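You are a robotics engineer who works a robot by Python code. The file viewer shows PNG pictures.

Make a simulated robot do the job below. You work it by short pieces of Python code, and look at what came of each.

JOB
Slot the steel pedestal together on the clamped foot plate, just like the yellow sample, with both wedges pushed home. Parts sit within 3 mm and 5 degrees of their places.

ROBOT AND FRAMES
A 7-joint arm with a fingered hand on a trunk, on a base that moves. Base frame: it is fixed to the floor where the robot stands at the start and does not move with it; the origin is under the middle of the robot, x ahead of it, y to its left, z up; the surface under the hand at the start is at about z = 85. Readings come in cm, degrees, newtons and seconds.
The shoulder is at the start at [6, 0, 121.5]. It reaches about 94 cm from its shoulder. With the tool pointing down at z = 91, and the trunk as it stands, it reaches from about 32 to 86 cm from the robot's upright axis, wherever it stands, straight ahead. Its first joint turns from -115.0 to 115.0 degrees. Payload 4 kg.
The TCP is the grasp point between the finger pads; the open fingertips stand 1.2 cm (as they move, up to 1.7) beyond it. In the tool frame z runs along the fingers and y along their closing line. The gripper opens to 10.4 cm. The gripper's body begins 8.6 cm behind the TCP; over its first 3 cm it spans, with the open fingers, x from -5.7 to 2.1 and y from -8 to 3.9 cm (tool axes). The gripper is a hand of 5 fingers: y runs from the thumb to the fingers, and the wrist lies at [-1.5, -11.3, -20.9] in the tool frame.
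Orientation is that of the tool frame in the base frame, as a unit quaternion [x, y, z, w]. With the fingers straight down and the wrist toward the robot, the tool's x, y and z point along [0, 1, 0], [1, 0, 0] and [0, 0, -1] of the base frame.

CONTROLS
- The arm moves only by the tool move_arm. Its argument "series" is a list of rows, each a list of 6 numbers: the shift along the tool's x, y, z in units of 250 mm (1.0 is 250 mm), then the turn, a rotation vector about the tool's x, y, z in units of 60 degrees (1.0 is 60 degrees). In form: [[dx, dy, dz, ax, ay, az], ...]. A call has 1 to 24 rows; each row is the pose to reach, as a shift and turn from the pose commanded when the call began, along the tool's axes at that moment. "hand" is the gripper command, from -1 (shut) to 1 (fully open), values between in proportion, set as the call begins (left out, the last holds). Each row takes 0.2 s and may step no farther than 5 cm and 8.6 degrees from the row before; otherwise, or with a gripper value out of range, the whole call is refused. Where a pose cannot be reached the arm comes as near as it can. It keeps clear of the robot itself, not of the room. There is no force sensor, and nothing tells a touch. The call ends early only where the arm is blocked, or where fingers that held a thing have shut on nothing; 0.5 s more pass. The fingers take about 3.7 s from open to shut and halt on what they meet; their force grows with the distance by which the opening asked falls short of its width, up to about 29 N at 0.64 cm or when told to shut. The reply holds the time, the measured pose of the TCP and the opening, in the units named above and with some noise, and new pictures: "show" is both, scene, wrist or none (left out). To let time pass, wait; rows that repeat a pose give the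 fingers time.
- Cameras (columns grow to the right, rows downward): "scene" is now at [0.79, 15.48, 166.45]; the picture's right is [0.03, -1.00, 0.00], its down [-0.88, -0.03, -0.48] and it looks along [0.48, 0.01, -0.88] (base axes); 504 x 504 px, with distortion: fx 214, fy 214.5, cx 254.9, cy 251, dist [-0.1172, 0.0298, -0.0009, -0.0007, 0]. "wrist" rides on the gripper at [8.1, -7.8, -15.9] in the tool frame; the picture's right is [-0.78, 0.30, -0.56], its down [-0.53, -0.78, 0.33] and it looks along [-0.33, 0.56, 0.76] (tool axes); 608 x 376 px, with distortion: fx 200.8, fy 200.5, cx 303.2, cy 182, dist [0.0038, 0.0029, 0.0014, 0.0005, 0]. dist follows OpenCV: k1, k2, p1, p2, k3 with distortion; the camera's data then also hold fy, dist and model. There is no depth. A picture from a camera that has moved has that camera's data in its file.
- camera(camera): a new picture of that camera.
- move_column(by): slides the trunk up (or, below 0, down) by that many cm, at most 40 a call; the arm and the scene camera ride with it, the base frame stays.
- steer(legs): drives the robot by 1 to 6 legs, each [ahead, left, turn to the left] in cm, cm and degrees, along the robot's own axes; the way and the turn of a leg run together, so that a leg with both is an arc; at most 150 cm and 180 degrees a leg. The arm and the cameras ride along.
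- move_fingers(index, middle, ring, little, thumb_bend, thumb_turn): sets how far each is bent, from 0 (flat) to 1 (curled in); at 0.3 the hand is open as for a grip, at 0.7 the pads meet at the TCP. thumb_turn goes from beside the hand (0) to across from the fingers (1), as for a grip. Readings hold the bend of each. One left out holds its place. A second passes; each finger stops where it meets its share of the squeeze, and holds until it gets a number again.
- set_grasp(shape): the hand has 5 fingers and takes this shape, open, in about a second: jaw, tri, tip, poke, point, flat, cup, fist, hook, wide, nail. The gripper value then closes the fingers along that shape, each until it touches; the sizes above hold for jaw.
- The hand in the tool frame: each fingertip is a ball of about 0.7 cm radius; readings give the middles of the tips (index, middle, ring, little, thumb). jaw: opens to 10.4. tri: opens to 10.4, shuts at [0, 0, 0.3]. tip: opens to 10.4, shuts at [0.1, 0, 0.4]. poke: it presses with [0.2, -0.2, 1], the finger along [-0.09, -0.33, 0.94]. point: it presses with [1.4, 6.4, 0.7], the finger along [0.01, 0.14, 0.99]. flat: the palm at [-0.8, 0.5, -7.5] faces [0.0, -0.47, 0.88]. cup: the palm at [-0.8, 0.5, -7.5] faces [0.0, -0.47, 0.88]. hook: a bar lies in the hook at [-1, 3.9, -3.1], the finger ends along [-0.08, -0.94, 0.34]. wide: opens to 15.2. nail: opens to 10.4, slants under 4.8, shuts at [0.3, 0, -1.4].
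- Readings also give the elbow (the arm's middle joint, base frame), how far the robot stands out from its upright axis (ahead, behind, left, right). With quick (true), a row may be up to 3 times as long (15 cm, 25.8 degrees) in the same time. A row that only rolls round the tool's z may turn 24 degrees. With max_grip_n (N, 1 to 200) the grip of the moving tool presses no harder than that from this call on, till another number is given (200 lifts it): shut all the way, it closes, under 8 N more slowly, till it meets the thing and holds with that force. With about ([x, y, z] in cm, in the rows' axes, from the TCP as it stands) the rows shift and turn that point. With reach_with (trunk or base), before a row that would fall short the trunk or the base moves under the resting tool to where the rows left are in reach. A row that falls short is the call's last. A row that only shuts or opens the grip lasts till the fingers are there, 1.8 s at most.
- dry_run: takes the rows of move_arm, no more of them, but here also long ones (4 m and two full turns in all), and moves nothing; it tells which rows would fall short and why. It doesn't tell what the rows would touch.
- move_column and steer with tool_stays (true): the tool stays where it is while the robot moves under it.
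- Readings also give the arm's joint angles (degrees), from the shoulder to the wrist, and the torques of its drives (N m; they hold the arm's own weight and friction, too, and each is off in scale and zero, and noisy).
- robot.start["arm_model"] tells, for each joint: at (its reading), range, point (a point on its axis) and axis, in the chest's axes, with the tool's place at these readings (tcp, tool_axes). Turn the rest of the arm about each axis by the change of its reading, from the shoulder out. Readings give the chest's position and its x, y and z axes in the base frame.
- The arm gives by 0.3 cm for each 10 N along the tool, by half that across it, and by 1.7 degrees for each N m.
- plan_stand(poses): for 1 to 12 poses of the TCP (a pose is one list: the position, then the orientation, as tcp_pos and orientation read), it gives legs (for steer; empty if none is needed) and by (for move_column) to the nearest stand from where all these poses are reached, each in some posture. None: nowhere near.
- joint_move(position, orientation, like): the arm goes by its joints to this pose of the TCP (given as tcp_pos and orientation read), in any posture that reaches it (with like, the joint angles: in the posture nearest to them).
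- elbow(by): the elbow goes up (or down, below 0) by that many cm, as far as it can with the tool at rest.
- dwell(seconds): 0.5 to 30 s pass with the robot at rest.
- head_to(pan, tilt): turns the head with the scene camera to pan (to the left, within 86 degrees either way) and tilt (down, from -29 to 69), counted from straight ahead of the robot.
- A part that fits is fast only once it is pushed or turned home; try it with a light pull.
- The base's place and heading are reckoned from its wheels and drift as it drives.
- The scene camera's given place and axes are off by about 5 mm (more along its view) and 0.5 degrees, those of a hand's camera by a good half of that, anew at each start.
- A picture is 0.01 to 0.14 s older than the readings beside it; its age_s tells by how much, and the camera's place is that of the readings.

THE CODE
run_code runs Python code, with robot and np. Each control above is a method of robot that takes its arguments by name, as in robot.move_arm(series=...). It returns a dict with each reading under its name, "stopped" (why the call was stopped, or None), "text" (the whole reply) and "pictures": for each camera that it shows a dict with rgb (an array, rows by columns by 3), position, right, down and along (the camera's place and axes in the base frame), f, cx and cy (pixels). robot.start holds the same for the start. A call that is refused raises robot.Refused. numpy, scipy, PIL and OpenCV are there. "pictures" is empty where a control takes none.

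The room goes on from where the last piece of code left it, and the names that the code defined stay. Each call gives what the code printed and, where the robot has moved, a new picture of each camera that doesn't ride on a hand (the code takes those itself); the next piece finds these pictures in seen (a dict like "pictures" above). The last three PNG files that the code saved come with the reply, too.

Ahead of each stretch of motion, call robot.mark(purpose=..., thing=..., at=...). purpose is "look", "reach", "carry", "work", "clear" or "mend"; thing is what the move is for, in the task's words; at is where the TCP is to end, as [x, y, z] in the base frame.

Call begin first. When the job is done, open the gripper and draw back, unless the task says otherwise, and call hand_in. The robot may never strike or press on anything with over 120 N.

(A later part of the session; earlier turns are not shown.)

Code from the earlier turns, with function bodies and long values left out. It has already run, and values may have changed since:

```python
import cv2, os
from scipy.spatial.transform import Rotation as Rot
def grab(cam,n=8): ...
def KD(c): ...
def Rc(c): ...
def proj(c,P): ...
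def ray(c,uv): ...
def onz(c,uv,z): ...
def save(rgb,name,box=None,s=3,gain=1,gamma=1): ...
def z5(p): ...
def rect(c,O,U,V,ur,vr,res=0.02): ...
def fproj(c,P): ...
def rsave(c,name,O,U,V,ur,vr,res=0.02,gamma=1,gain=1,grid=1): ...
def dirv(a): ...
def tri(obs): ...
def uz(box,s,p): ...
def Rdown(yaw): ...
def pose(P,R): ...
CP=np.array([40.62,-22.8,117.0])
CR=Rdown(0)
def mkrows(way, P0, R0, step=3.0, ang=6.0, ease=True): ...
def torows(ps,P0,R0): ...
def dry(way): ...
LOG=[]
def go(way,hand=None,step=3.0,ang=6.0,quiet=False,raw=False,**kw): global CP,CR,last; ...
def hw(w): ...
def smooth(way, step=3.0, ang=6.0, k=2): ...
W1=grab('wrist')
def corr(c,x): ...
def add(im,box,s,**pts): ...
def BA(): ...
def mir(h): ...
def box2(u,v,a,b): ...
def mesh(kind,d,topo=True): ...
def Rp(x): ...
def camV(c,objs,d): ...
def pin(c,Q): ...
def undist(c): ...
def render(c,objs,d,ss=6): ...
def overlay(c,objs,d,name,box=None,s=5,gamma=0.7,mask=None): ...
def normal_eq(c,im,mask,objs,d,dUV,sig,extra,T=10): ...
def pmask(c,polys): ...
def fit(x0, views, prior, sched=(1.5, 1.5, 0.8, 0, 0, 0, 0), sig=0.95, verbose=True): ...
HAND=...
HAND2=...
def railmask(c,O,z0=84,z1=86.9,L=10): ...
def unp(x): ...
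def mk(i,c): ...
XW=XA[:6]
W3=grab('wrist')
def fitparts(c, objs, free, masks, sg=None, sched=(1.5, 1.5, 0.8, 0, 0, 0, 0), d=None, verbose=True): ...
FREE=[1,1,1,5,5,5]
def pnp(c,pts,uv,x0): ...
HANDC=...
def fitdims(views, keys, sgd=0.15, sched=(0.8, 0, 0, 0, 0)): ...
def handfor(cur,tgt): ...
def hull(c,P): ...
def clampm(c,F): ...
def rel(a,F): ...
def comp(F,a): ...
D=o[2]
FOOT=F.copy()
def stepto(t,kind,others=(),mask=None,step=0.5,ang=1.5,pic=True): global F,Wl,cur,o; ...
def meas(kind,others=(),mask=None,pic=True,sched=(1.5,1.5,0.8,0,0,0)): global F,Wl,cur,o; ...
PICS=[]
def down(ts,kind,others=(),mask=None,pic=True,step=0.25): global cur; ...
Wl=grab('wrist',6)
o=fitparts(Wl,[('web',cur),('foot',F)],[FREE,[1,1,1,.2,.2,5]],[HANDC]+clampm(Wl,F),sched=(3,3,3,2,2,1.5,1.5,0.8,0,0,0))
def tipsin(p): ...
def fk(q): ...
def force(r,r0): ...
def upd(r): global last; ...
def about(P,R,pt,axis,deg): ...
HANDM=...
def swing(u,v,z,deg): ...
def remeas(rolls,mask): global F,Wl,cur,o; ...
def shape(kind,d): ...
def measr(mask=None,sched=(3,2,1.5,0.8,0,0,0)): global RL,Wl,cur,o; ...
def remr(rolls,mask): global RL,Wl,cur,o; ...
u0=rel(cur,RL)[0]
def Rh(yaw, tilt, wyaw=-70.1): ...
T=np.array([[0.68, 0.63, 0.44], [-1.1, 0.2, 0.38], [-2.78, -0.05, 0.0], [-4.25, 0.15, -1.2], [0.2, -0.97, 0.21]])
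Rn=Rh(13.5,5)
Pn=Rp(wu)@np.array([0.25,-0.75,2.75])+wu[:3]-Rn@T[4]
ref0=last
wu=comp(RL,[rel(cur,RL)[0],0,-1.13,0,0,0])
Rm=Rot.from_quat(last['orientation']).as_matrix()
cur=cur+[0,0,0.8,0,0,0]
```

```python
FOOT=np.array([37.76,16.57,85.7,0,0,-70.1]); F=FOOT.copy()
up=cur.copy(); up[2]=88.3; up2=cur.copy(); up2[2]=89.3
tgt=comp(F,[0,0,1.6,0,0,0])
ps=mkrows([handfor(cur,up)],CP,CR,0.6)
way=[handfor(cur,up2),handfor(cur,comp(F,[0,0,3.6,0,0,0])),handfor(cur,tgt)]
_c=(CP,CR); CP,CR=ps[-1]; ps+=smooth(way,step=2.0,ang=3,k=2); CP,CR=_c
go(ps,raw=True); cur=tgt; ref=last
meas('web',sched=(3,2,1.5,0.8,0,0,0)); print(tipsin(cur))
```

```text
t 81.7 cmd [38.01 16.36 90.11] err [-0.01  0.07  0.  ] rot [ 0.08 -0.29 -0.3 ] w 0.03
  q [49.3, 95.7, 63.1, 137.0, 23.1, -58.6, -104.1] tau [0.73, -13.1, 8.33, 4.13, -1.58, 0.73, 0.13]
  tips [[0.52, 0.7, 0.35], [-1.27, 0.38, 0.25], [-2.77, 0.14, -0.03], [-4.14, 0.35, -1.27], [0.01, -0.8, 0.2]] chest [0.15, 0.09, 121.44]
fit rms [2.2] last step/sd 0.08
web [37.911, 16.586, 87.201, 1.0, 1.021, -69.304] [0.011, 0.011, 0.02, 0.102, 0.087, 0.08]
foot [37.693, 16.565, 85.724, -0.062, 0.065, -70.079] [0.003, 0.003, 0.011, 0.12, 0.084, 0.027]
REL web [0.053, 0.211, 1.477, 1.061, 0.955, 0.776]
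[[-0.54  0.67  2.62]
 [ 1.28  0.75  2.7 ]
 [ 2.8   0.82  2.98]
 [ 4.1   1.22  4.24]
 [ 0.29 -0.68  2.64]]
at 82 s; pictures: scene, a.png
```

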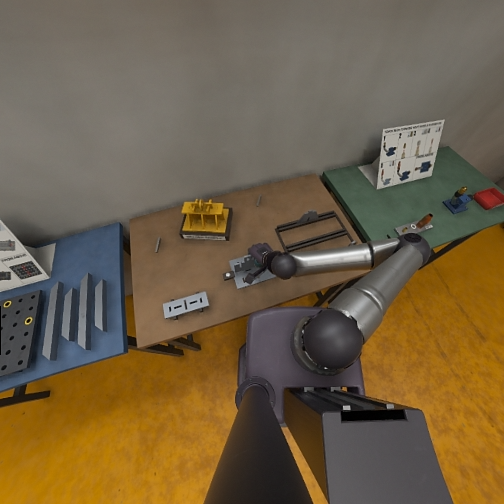

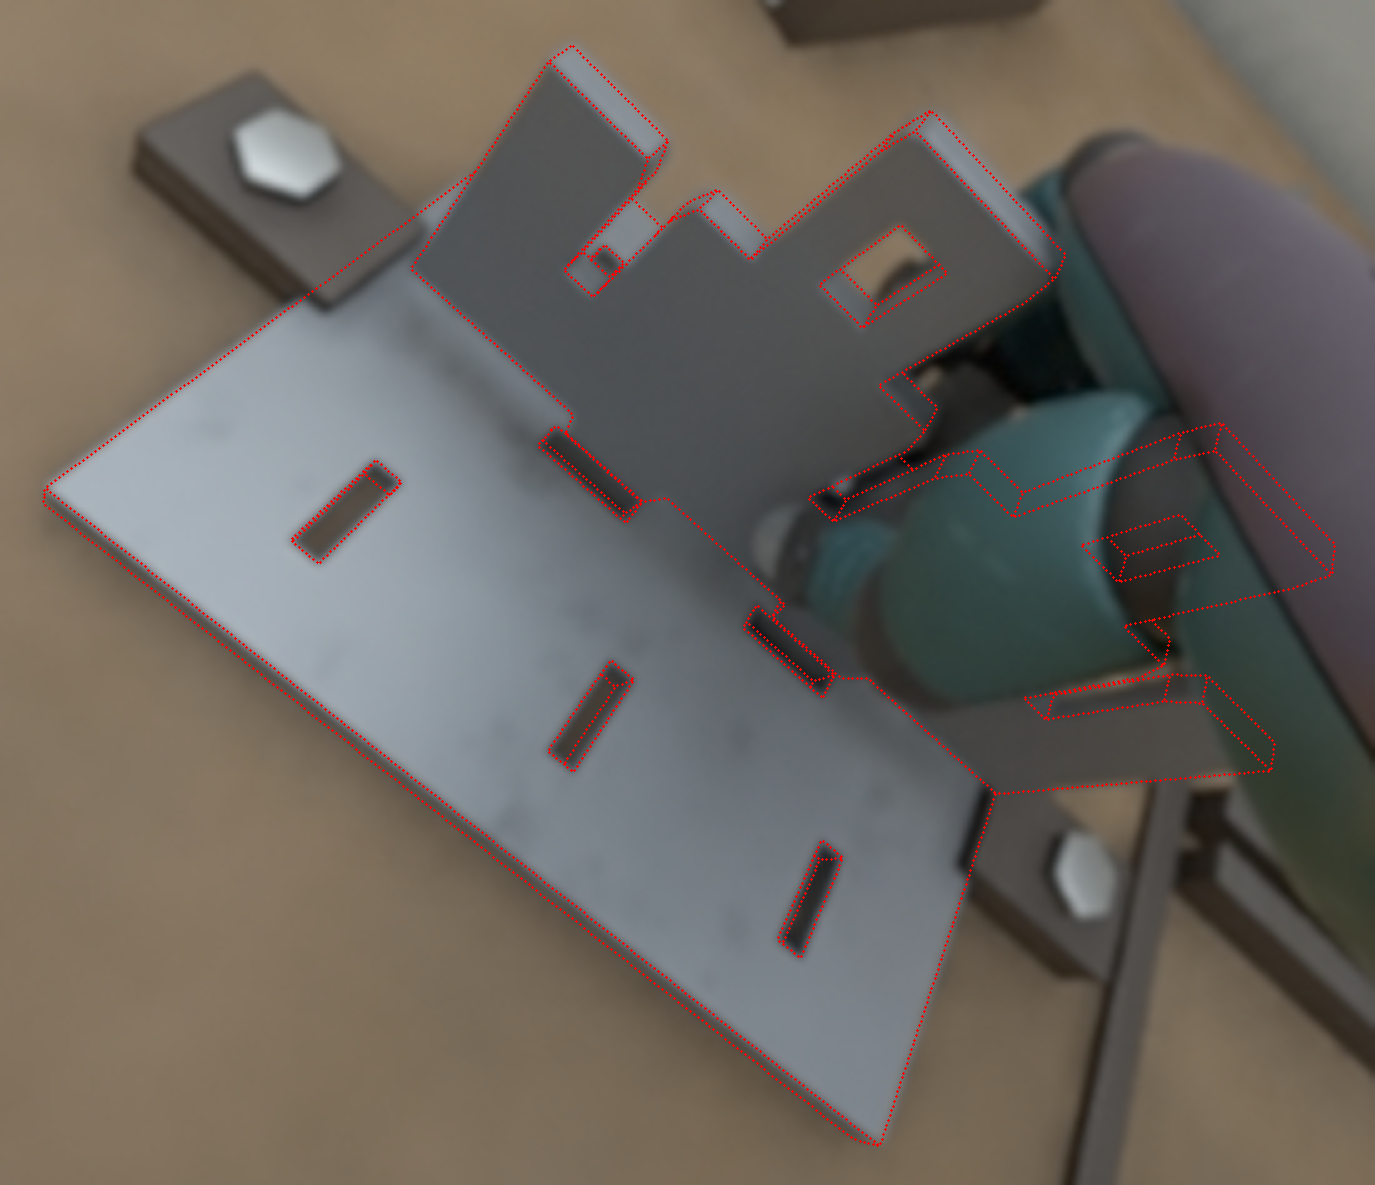

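```python
down([[0,0,1.25,0,0,0],[0,0,1.0,0,0,0]],'web',step=0.2,pic=False); print(force(last,ref))
e=rel(cur,F)
if abs(e[1])<0.1 and abs(e[0])<0.18 and abs(e[5])<0.8:
    down([[0,0,0.9,e[3],e[4],0],[0,0,0.5,e[3],e[4],0]],'web',step=0.15); print(force(last,ref))
```

```text
t 82.9 cmd [37.82 16.4  89.64] err [ 0.01  0.   -0.14] rot [ 0.15 -0.03  0.08] w 0.03
  q [47.8, 95.7, 62.8, 136.6, 23.7, -60.2, -103.5] tau [-0.25, -12.33, 8.28, 4.11, -1.59, 0.64, 0.21]
  tips [[0.52, 0.7, 0.35], [-1.27, 0.38, 0.25], [-2.77, 0.14, -0.03], [-4.14, 0.35, -1.27], [0.01, -0.8, 0.2]] chest [0.16, 0.09, 121.44]
fit rms [2.28] last step/sd 0.17
web [37.812, 16.461, 86.631, -0.185, 0.142, -69.827] [0.02, 0.012, 0.028, 0.228, 0.112, 0.087]
foot [37.818, 16.478, 85.68, -0.153, 0.018, -70.152] [0.003, 0.003, 0.011, 0.124, 0.082, 0.026]
REL web [0.014, -0.014, 0.951, -0.031, 0.124, 0.325]
[-0.36 -0.74  1.08]
t 83.9 cmd [37.83 16.41 89.18] err [-0.05 -0.06  0.16] rot [ 0.01 -0.07 -0.01] w 0.03
  q [47.7, 96.2, 62.2, 136.3, 22.9, -60.5, -102.9] tau [-0.34, -12.13, 7.8, 3.69, -1.52, 0.29, 0.18]
  tips [[0.52, 0.7, 0.35], [-1.27, 0.38, 0.25], [-2.77, 0.14, -0.03], [-4.14, 0.35, -1.27], [0.01, -0.8, 0.2]] chest [0.14, 0.09, 121.44]
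fit rms [2.31] last step/sd 0.07
web [37.742, 16.45, 86.316, -0.04, 0.143, -70.241] [0.028, 0.012, 0.035, 0.317, 0.127, 0.094]
foot [37.753, 16.508, 85.717, -0.249, 0.0, -70.109] [0.003, 0.003, 0.01, 0.118, 0.081, 0.025]
REL web [0.05, -0.033, 0.599, 0.209, 0.143, -0.132]
[-0.73  0.11  2.32]
at 84 s; pictures: scene, a.png
```

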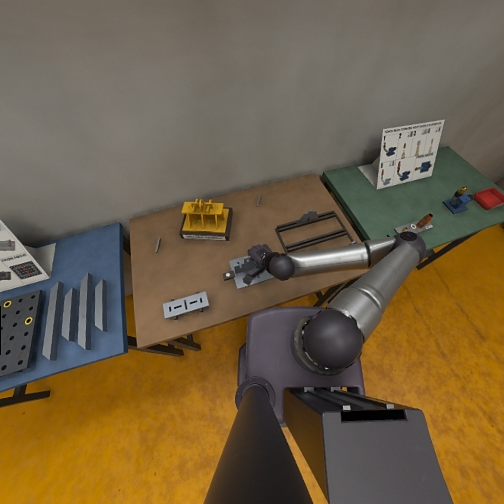

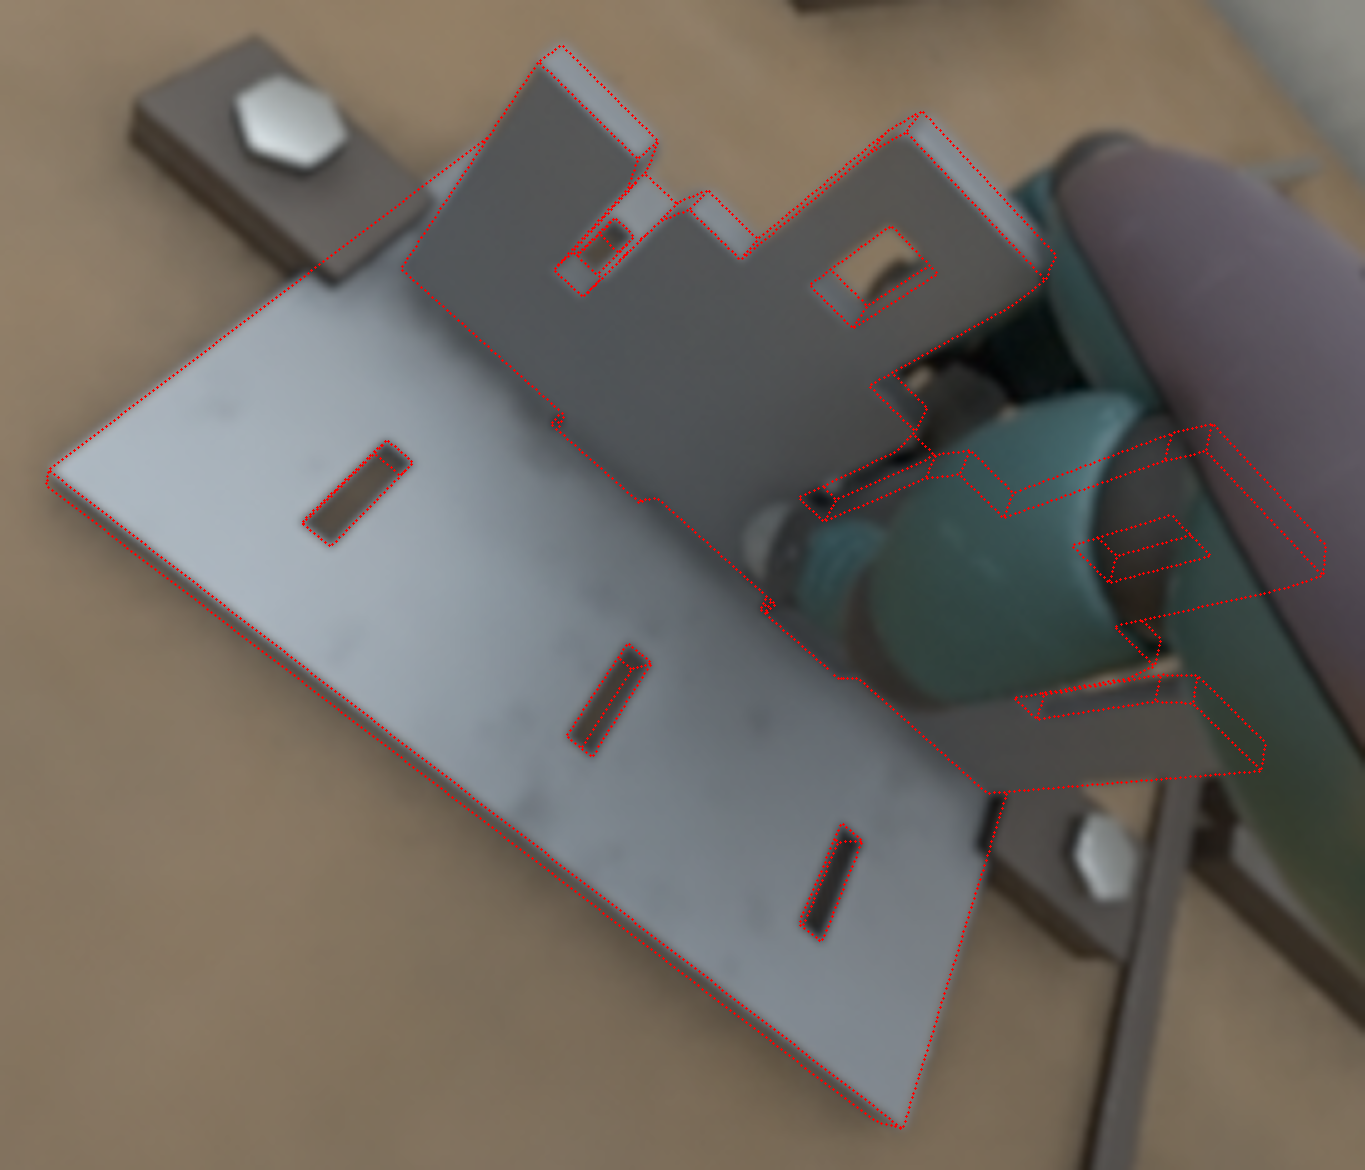

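```python
down([[0,0,-0.2,0,0,0]],'web',step=0.2,pic=False); print(force(last,ref))
```

```text
t 85.5 cmd [37.85 16.48 88.38] err [0.06 0.09 0.32] rot [-0.14  0.1   0.16] w 0.06
  q [46.9, 96.3, 61.5, 135.5, 22.8, -60.1, -102.9] tau [-0.56, -11.98, 5.5, 3.08, -0.54, 0.48, 0.02]
  tips [[0.64, 0.78, 0.29], [-1.27, 0.38, 0.25], [-2.77, 0.14, -0.03], [-4.14, 0.35, -1.27], [0.01, -0.8, 0.2]] chest [0.1, 0.06, 121.45]
fit rms [2.35] last step/sd 0.15
web [37.686, 16.557, 85.867, -0.07, 0.339, -70.105] [0.016, 0.013, 0.022, 0.179, 0.104, 0.079]
foot [37.675, 16.52, 85.819, -0.305, 0.133, -70.166] [0.003, 0.003, 0.01, 0.115, 0.079, 0.025]
REL web [-0.031, 0.022, 0.049, 0.235, 0.206, 0.062]
[ 0.48 -0.87  9.43]
at 85 s; pictures: scene
```

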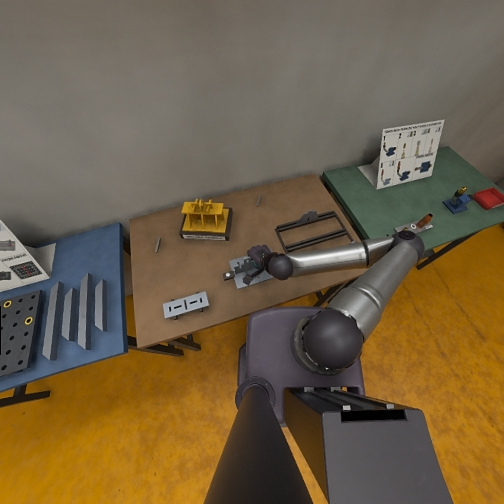

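```python
Wc=Wl; lastc=last
robot.mark(purpose='clear',thing='web plate',at=[37.9,16.5,100.0])
go([(CP+[0,0,0.1],CR)]+[(CP+[0,0,0.22],CR)]*6,raw=True,hand=hw(4.4),quiet=True)
go(smooth([(CP+[0,0,11.5],CR)],step=2.0,k=3),raw=True)
cur=F.copy(); meas('web',mask=HAND)
# finger joints in the tool frame, from the picture with the hand shut
def tool_ray_x(c,r,uv,x):
    cc=corr(c,XW); R=Rot.from_quat(r['orientation']).as_matrix(); o_=R.T@(cc['position']-r['tcp_pos']); d=R.T@ray(cc,uv)[0]; return o_+d*(x-o_[0])/d[0]
r3=[r for a,b,r in LOG if r['time_s']==7.5][0]; r1=LOG[0][2]
for n,q,x in [('iPIP',(960,310),0.9),('iMCP',(1265,125),1.2),('tIP',(815,650),0.1),('tMCP',(975,735),0.2),('tCMC',(1350,570),0.3)]: print(n,tool_ray_x(W3,r3,uz((180,140),7,q),x))
for n,q,x in [('itip',(1092,473),0.61),('iDIP',(1160,365),0.75),('iPIP',(1290,235),0.9)]: print('open',n,tool_ray_x(W1,r1,uz((180,140),9,q),x))
```

```text
t 89.3 cmd [ 37.85  16.48 100.1 ] err [ 0.09 -0.12  0.12] rot [-0.14  0.1   0.01] w 4.44
  q [48.9, 81.7, 83.8, 141.2, 50.5, -62.3, -107.5] tau [0.32, -12.2, 6.77, 0.26, -0.83, 0.47, 0.09]
  tips [[0.62, 2.88, 0.44], [-1.08, 2.87, 0.38], [-2.75, 3.07, 0.0], [-4.24, 3.11, -1.15], [-0.08, -3.0, 0.25]] chest [0.11, 0.08, 121.42]
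fit rms [2.42] last step/sd 0.11
web [37.644, 16.53, 85.785, -0.093, 0.158, -70.009] [0.024, 0.024, 0.064, 0.147, 0.201, 0.122]
foot [37.619, 16.512, 85.74, -0.233, 0.241, -69.991] [0.005, 0.004, 0.017, 0.123, 0.125, 0.037]
REL web [-0.008, 0.03, 0.045, 0.14, -0.082, -0.019]
iPIP [ 0.9   2.51 -2.7 ]
iMCP [ 1.2   2.43 -8.05]
tIP [ 0.1  -1.52 -0.4 ]
tMCP [ 0.2  -3.11 -4.46]
tCMC [ 0.3  -2.26 -8.93]
open itip [0.61 3.16 0.49]
open iDIP [ 0.75  4.24 -0.55]
open iPIP [ 0.9   4.95 -2.84]
at 89 s; pictures: scene, a.png
```

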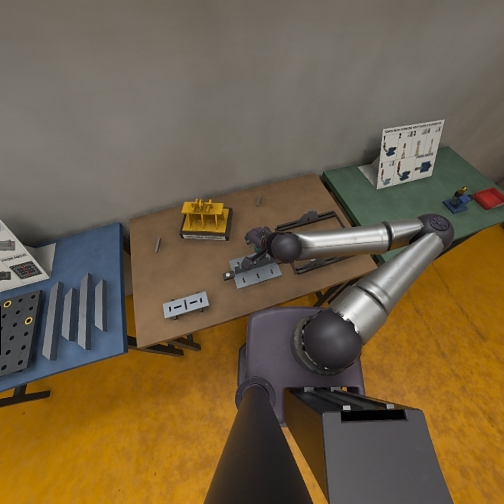

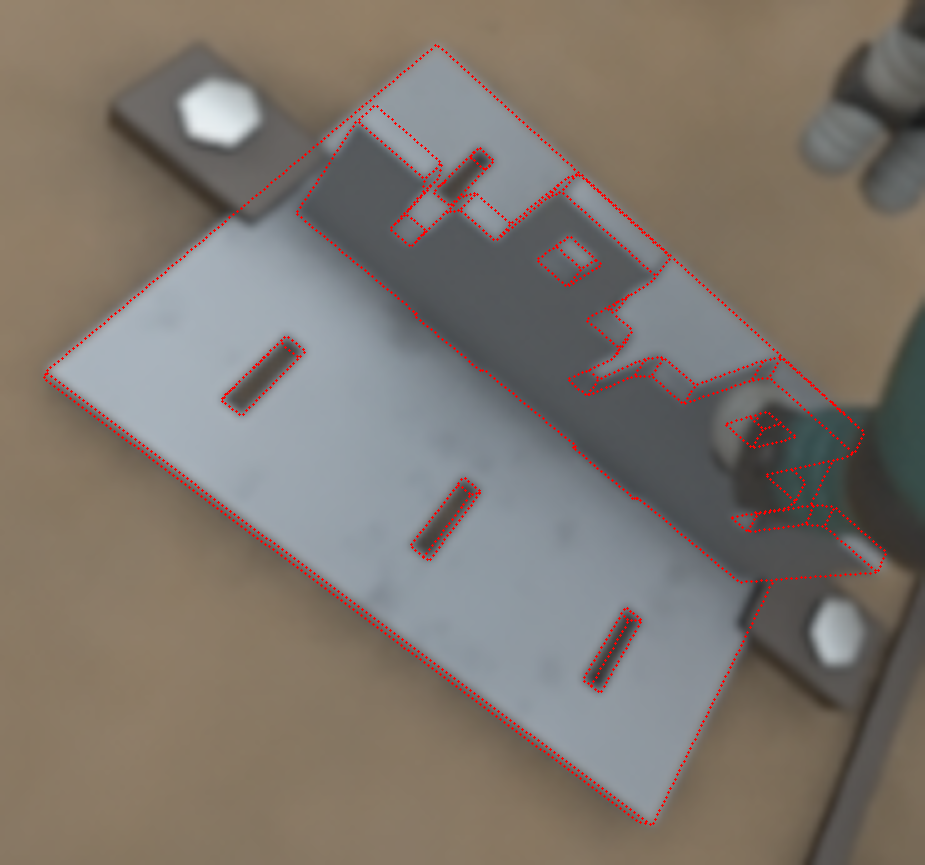

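```python
FING=[([(0.6,0.68,0.4),(0.75,1.9,-0.45),(0.9,3.0,-2.6),(1.2,2.4,-8)],[.7,.8,.95,1.2]),
([(-1.15,0.3,0.35),(-1.1,1.7,-0.3),(-1.0,3.5,-2.3),(-0.9,2.6,-8)],[.7,.8,.95,1.2]),
([(-2.75,0,0),(-2.8,1.3,-0.7),(-2.8,2.9,-2.8),(-2.9,2.2,-8.2)],[.7,.8,.9,1.1]),
([(-4.2,0.2,-1.2),(-4.3,1.3,-2.0),(-4.4,2.2,-3.8),(-4.7,1.5,-8.6)],[.65,.7,.8,1.1]),
([(0.15,-0.9,0.2),(0.1,-2.0,-1.2),(0.2,-3.1,-4.5),(0.3,-2.5,-9)],[.75,.9,1.3,1.9])]
def handpts(op=0):
    out=[]
    for k,(J,r) in enumerate(FING):
        J=np.array(J,float); J[:,1]+=op/2*(1 if k<4 else -1)*np.array([1,.95,.75,0]); t=np.linspace(0,3,19)
        out.append(np.array([np.interp(t,range(4),c) for c in list(J.T)+[r]]).T)
    return np.array(out)
def dist(kind,p,P):
    loops,(a,b),ori=shape(kind,D); L=(P-p[:3])@Rp(p); q,n=(L[:,[0,2]],-L[:,1]) if ori=='v' else (L[:,:2],L[:,2])
    poly=np.array(loops[0],np.float32); d2=-np.array([cv2.pointPolygonTest(poly,(float(x),float(y)),True) for x,y in q]); dn=np.maximum(a-n,n-b)
    return np.hypot(np.maximum(d2,0),np.maximum(dn,0))+np.minimum(np.maximum(d2,dn),0)
def clear(P,R,objs,op=0):
    h=handpts(op); W=h[...,:3].reshape(-1,3)@R.T+P
    return {k+str(i):(dist(k,np.array(p,float),W).reshape(5,-1)-h[...,3]).min(1) for i,(k,p) in enumerate(objs)}
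def ribgrasp(roll,ui,zi,yaw=13,tilt=4):
    # in the rib's frame (x along it, y toward the fingers); index tip at (ui,zi)
    R=Rot.from_rotvec([0,np.radians(roll),0]).as_matrix()@Rh(yaw,tilt,0)
    return np.array([ui,0.76,zi])-R@np.array(FING[0][0][0]),R
def at(p,g): return (np.array(p[:3])+Rp(p)@g[0],Rp(p)@g[1])
for roll in (15,25,35):
    g=ribgrasp(roll,1.15,6.0); print(roll,np.round([g[0]+g[1]@np.array(f[0][0]) for f in FING],2).tolist())
    for u in (0,-6,6):
        ob=[('web',np.zeros(6))]+([('eye',[0,0,0,0,0,90])] if u else [])
        print('  ',u,clear(*at(np.array([u,0,0,0,0,90.]),g),ob,1.4))
EYE=np.array([44.31,-21.93,85.65,0,0,-70.2]); RN=np.array([39.26,-7.88,85.65,0,0,-70.1]); RF=np.array([62.46,-7.41,85.65,0,0,-69.9])
g=ribgrasp(22,1.15,6.0)
for yaw in (90,-90):
    up=np.array([0,0,12,0,0,0])
    print(yaw,dry([at(EYE+up,g),at(EYE,g),at(EYE+up,g),at(comp(FOOT,[0,0,12,0,0,yaw]),g),at(comp(FOOT,[0,0,0,0,0,yaw]),g),at(comp(FOOT,[-6,0,0,0,0,yaw]),g),at(comp(FOOT,[6,0,0,0,0,yaw]),g)]))
```

```text
15 [[1.15, 0.76, 6.0], [2.89, 0.78, 5.59], [4.56, 0.82, 5.51], [6.2, 1.26, 6.34], [1.94, -0.69, 5.89]]
   0 {'web0': array([-0.23,  1.46,  3.31,  5.13,  1.05])}
   -6 {'web0': array([-0.21,  1.54,  3.32,  5.13,  1.05]), 'eye1': array([6.46, 6.48, 6.58, 7.48, 1.54])}
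   6 {'web0': array([-0.23,  1.46,  3.31,  5.13,  1.05]), 'eye1': array([1.52, 0.83, 2.09, 3.53, 6.34])}
25 [[1.15, 0.76, 6.0], [2.79, 0.78, 5.29], [4.42, 0.82, 4.92], [6.18, 1.26, 5.46], [1.91, -0.69, 5.75]]
   0 {'web0': array([-0.04,  1.58,  3.32,  5.13,  1.  ])}
   -6 {'web0': array([-0.02,  1.6 ,  3.32,  5.13,  1.  ]), 'eye1': array([6.46, 6.48, 6.54, 7.36, 1.92])}
   6 {'web0': array([-0.04,  1.58,  3.32,  5.13,  1.  ]), 'eye1': array([1.52, 1.08, 2.08, 3.34, 6.34])}
35 [[1.15, 0.76, 6.0], [2.65, 0.78, 5.02], [4.18, 0.82, 4.37], [6.01, 1.26, 4.6], [1.86, -0.69, 5.63]]
   0 {'web0': array([0.07, 1.56, 3.1 , 4.98, 0.93])}
   -6 {'web0': array([0.07, 1.56, 3.1 , 4.98, 0.93]), 'eye1': array([6.46, 6.48, 6.52, 7.23, 1.87])}
   6 {'web0': array([0.07, 1.56, 3.1 , 4.98, 0.93]), 'eye1': array([1.56, 1.03, 1.98, 3.06, 6.34])}
90 every row is in reach
fingertips at the last pose, as now bent (base frame): [[39.6, 13.9, 92.1], [40.9, 14.8, 91.5], [42.3, 15.8, 91.3], [43.8, 16.7, 91.9], [43.0, 9.2, 91.1]]
-90 every row is in reach
fingertips at the last pose, as now bent (base frame): [[40.2, 8.0, 92.1], [38.8, 7.1, 91.5], [37.4, 6.1, 91.3], [35.9, 5.2, 91.9], [36.7, 12.7, 91.1]]
at 89 s; pictures: scene
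```

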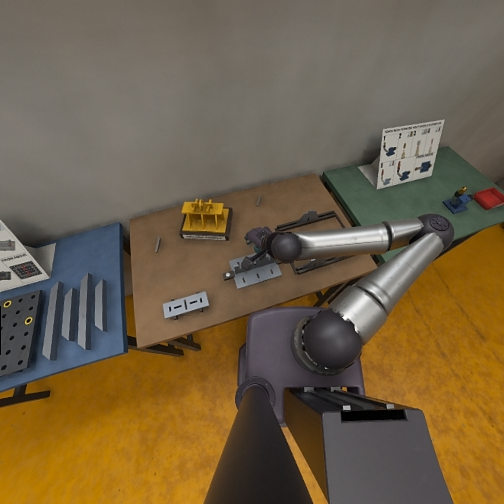

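```python
G=ribgrasp(28,1.25,6.1)
robot.mark(purpose='reach',thing='middle rib with the eye',at=list(map(float,at(EYE,G)[0])))
go(smooth([at(EYE+[0,0,8,0,0,0],G),at(EYE+[0,0,4,0,0,0],G)],step=3,ang=5,k=2),raw=True)
Wl=grab('wrist'); save(Wl['rgb'],'w.png',None,2.4,gamma=0.8)
overlay(corr(Wl,XW),[('eye',EYE),('rib',RN)],D,'a.png',s=4);
```

```text
t 94.8 cmd [ 45.21 -23.81  95.72] err [ 0.09 -0.14  0.24] rot [0.01 0.18 0.15] w 4.44
  q [73.2, 64.8, 33.5, 83.3, 22.7, 58.1, -90.4] tau [0.36, -19.28, 5.38, -3.04, 0.64, 0.64, 0.08]
  tips [[0.62, 2.88, 0.44], [-1.08, 2.87, 0.38], [-2.75, 3.07, 0.0], [-4.24, 3.11, -1.15], [-0.08, -3.0, 0.25]] chest [0.07, -0.17, 121.46]
at 95 s; pictures: scene, w.png, a.png
```

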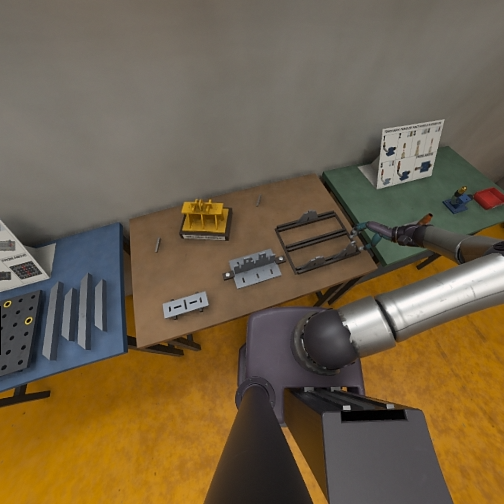

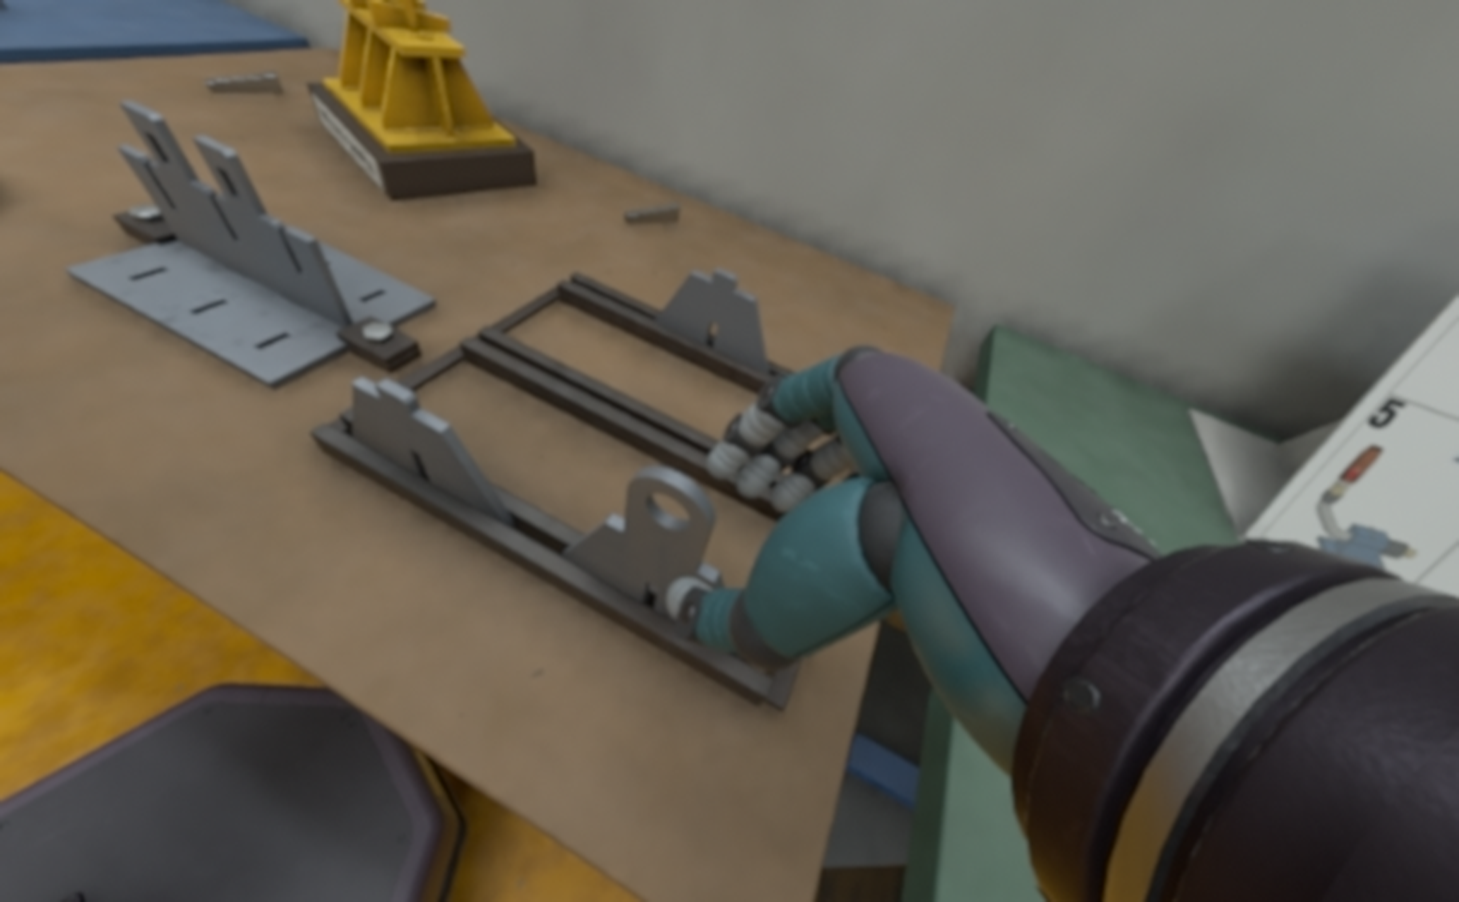

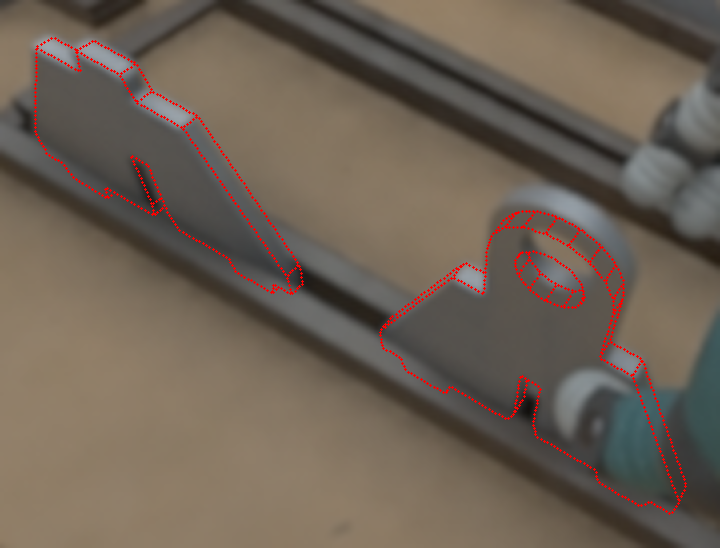

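```python
D.update(ec=3.1,rsd=3.6)
oo=fitdims([(Wl,[('eye',EYE),('rib',RN),('rib',RF)],[[1,1,.15,3,.3,2]]*3,[HAND]+[railmask(corr(Wl,XW),O,z1=87.1) for O in (EYE,RN,RF)])],['ec','er','eh','rsd','rsl','rv','rb'],sgd=0.3,sched=(1.5,1.5,0.8,0,0,0))[0]
D=oo[2]; EYE,RN,RF=[p.copy() for k,p in oo[1]]; overlay(*oo,'a.png',s=6); WE=Wl
for p in (EYE,RN,RF): p[3:5]=0
P,R=at(EYE,G); P=P-[0.06,-0.05,0.1]
go(smooth([(P,R)],step=1.5,k=2),raw=True); ref0=last
def measp(kind,p,mask,rail=True,sched=(2,1.5,0.8,0,0,0),free=FREE):
    global cur,Wl,o
    Wl=grab('wrist',6); PICS.append(Wl)
    o=fitparts(Wl,[(kind,p)],[free],[mask]+([railmask(corr(Wl,XW),p,z1=87.1)] if rail else []),sched=sched); cur=o[1][0][1]; overlay(*o,'b.png',s=8)
measp('eye',EYE,HAND2,free=[1,1,.15,3,.3,2])
def pred(p):
    Rm=Rot.from_quat(last['orientation']).as_matrix(); T=np.array([f[0][0] for f in FING]); return (last['tcp_pos']+T@Rm.T-p[:3])@Rp(p)
print(pred(cur))
```

```text
fit rms [2.08] last step/sd 0.12
{'ec': (3.251, 0.068), 'er': (1.865, 0.015), 'eh': (1.04, 0.016), 'rsd': (3.554, 0.172), 'rsl': (0.38, 0.126), 'rv': (1.183, 0.273), 'rb': (5.519, 0.145)}
[[ 44.31 -22.02  85.74   0.29   0.11 -69.68]
 [ 39.18  -7.95  85.79   0.18   0.05 -70.19]
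 [ 62.39  -7.41  85.66  -0.83   0.03 -70.26]]
[[0.08 0.07 0.12 0.52 0.24 0.5 ]
 [0.08 0.13 0.11 0.67 0.27 0.27]
 [0.24 0.17 0.13 1.61 0.27 0.98]]
t 96.2 cmd [ 45.16 -23.84  91.71] err [ 0.11 -0.04  0.01] rot [-0.06  0.16 -0.01] w 4.44
  q [72.2, 70.3, 32.4, 80.5, 21.5, 56.7, -92.6] tau [0.05, -19.02, 5.22, -2.73, 0.59, 0.7, 0.03]
  tips [[0.62, 2.88, 0.44], [-1.08, 2.87, 0.38], [-2.75, 3.07, 0.0], [-4.24, 3.11, -1.15], [-0.08, -3.0, 0.25]] chest [0.08, -0.18, 121.46]
fit rms [3.16] last step/sd 0.16
eye [44.349, -22.013, 85.745, 0.46, 0.167, -70.11] [0.024, 0.029, 0.048, 0.225, 0.175, 0.237]
[[ 1.23  0.83  6.  ]
 [ 2.83  0.85  5.21]
 [ 4.44  0.9   4.76]
 [ 6.22  1.35  5.21]
 [ 1.99 -0.62  5.73]]
at 96 s; pictures: scene, a.png, b.png
```

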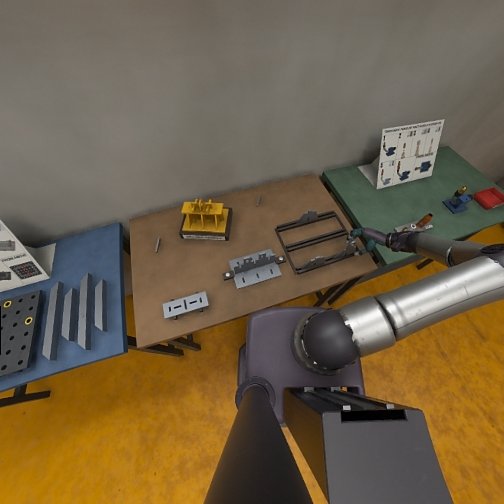

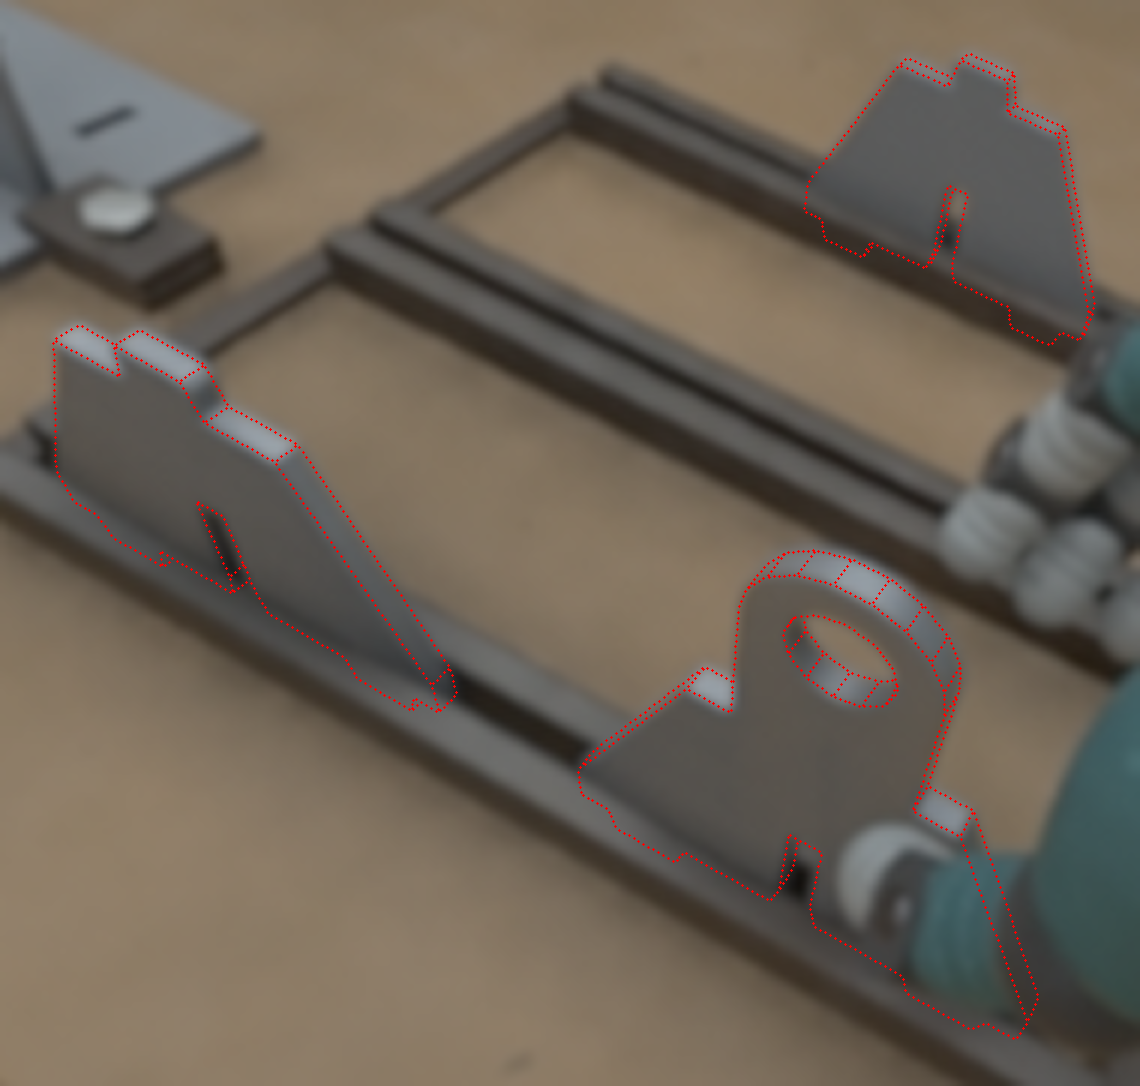

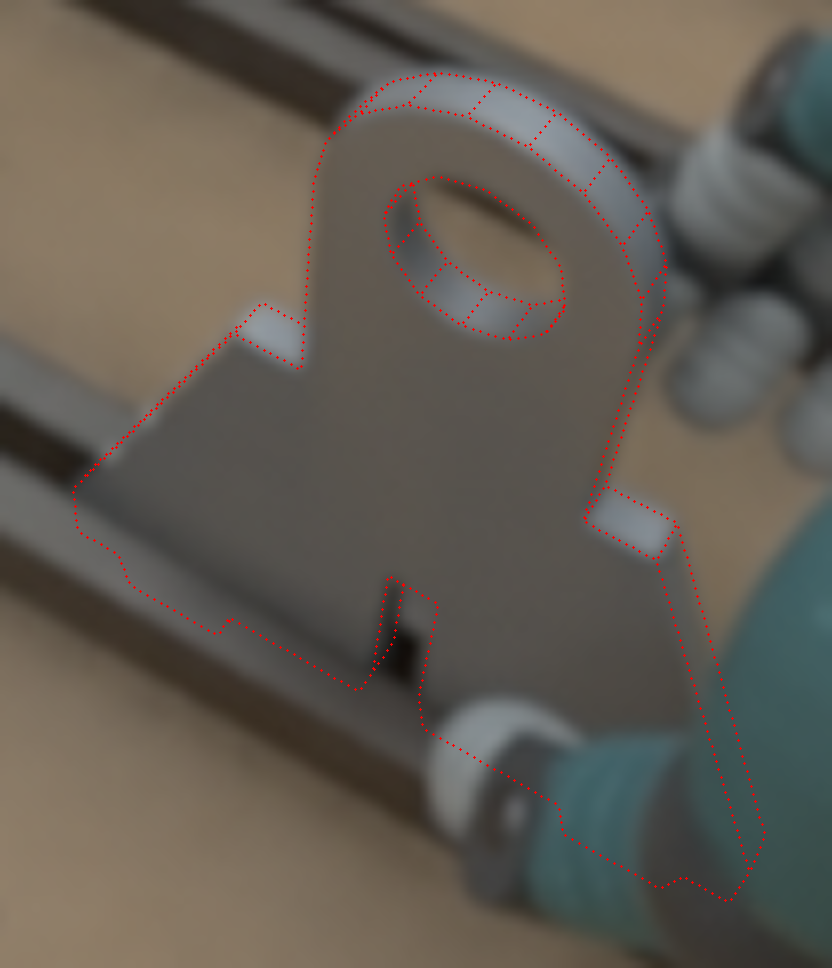

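```python
go([(CP,CR)],hand=-1)
measp('eye',cur,HANDC); print(tipsin(cur))
robot.mark(purpose='carry',thing='middle rib with the eye into the middle notch of the web',at=list(map(float,at(comp(FOOT,[0,0,0,0,0,90]),G)[0])))
go([(CP+[0,0,1.3],CR)],step=0.4); measp('eye',cur+[0,0,1.2,0,-2,0],HANDC,sched=(3,2,1.5,0.8,0,0,0)); print(tipsin(cur),force(last,ref0))
```

```text
t 99.0 cmd [ 45.16 -23.84  91.71] err [ 0.12 -0.06 -0.04] rot [-0.08  0.18 -0.11] w 0.23
  q [72.2, 70.3, 32.4, 80.6, 21.6, 56.6, -92.7] tau [-0.05, -19.54, 6.34, -2.6, 0.75, 1.15, 0.11]
  tips [[0.54, 0.76, 0.44], [-1.05, 0.47, 0.23], [-2.77, 0.24, -0.06], [-4.17, 0.31, -1.21], [0.15, -0.68, 0.27]] chest [0.09, -0.18, 121.46]
fit rms [5.4] last step/sd 0.16
eye [44.945, -21.375, 85.13, 1.08, 1.833, -67.771] [0.2, 0.166, 0.237, 1.386, 0.551, 2.17]
[[ 1.48  0.15  6.56]
 [ 3.02  0.15  6.05]
 [ 4.71  0.22  5.55]
 [ 6.45  0.47  6.01]
 [ 2.1  -1.2   6.35]]
t 100.4 cmd [ 45.16 -23.84  93.01] err [ 0.07 -0.18  0.11] rot [-0.17  0.23 -0.09] w 0.2
  q [72.5, 68.4, 32.8, 81.8, 21.9, 56.9, -91.9] tau [-0.02, -20.73, 6.92, -2.85, 1.11, 1.37, 0.23]
  tips [[0.61, 0.72, 0.44], [-1.05, 0.47, 0.23], [-2.77, 0.24, -0.06], [-4.17, 0.31, -1.21], [0.13, -0.77, 0.19]] chest [0.1, -0.18, 121.46]
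fit rms [3.77] last step/sd 0.63
eye [44.602, -22.027, 86.978, -0.702, -2.512, -66.407] [0.122, 0.136, 0.215, 1.021, 0.351, 1.11]
[[ 1.53  0.35  6.08]
 [ 3.08  0.37  5.42]
 [ 4.73  0.42  4.81]
 [ 6.5   0.62  5.14]
 [ 2.22 -1.05  5.8 ]] [ 0.35 -0.38 -4.99]
at 100 s; pictures: scene, b.png
```

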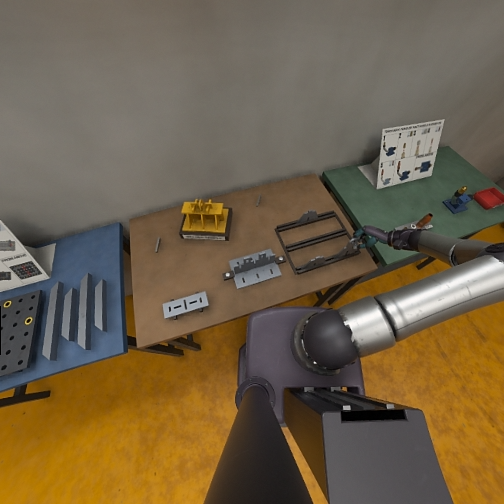

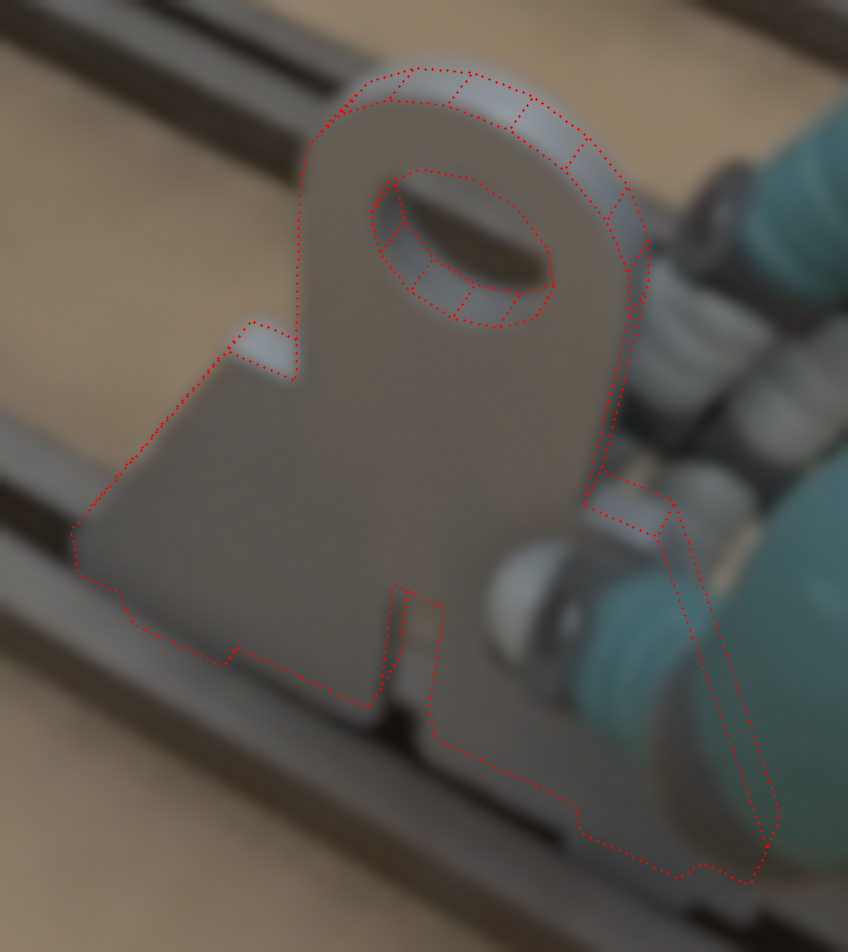

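```python
cur=np.array([44.45,-22.3,86.95,0,-3,-69.5]); F=FOOT.copy()
tgt=comp(F,[0,0,12.3,0,0,90])
def path(first,way,s1=0.7,step=2.5,ang=5,k=3):
    global CP,CR
    ps=mkrows(first,CP,CR,s1); _c=(CP,CR); CP,CR=ps[-1]; ps+=smooth(way,step=step,ang=ang,k=k); CP,CR=_c; return ps
way=[handfor(cur,cur+[0,0,11.8,0,0,0]),handfor(cur,comp(F,[0,0,13.2,0,0,90])),handfor(cur,tgt)]
print(dry(way))
go(path([handfor(cur,cur+[0,0,1.2,0,0,0])],way),raw=True); cur=tgt; ref=last
Wl=grab('wrist'); save(Wl['rgb'],'w.png',None,2.4,gamma=0.8)
overlay(corr(Wl,XW),[('eye',cur),('web',F),('foot',F)],D,'a.png',s=6);
```

```text
every row is in reach
fingertips at the last pose, as now bent (base frame): [[38.6, 17.7, 104.1], [40.1, 18.3, 103.3], [41.6, 19.0, 102.7], [43.1, 20.0, 103.1], [39.9, 16.6, 103.7]]
t 107.8 cmd [ 39.6   17.37 103.97] err [0.11 0.15 0.06] rot [-0.22 -0.26 -0.23] w 0.19
  q [19.0, 61.8, 49.3, 85.0, 0.8, 81.7, -87.0] tau [-0.18, -17.93, 6.99, -3.59, 1.27, 1.26, 0.26]
  tips [[0.68, 0.62, 0.39], [-0.88, 0.59, 0.25], [-2.68, 0.15, -0.03], [-4.17, 0.31, -1.21], [0.02, -0.92, 0.21]] chest [0.32, 0.11, 121.48]
at 108 s; pictures: scene, w.png, a.png
```

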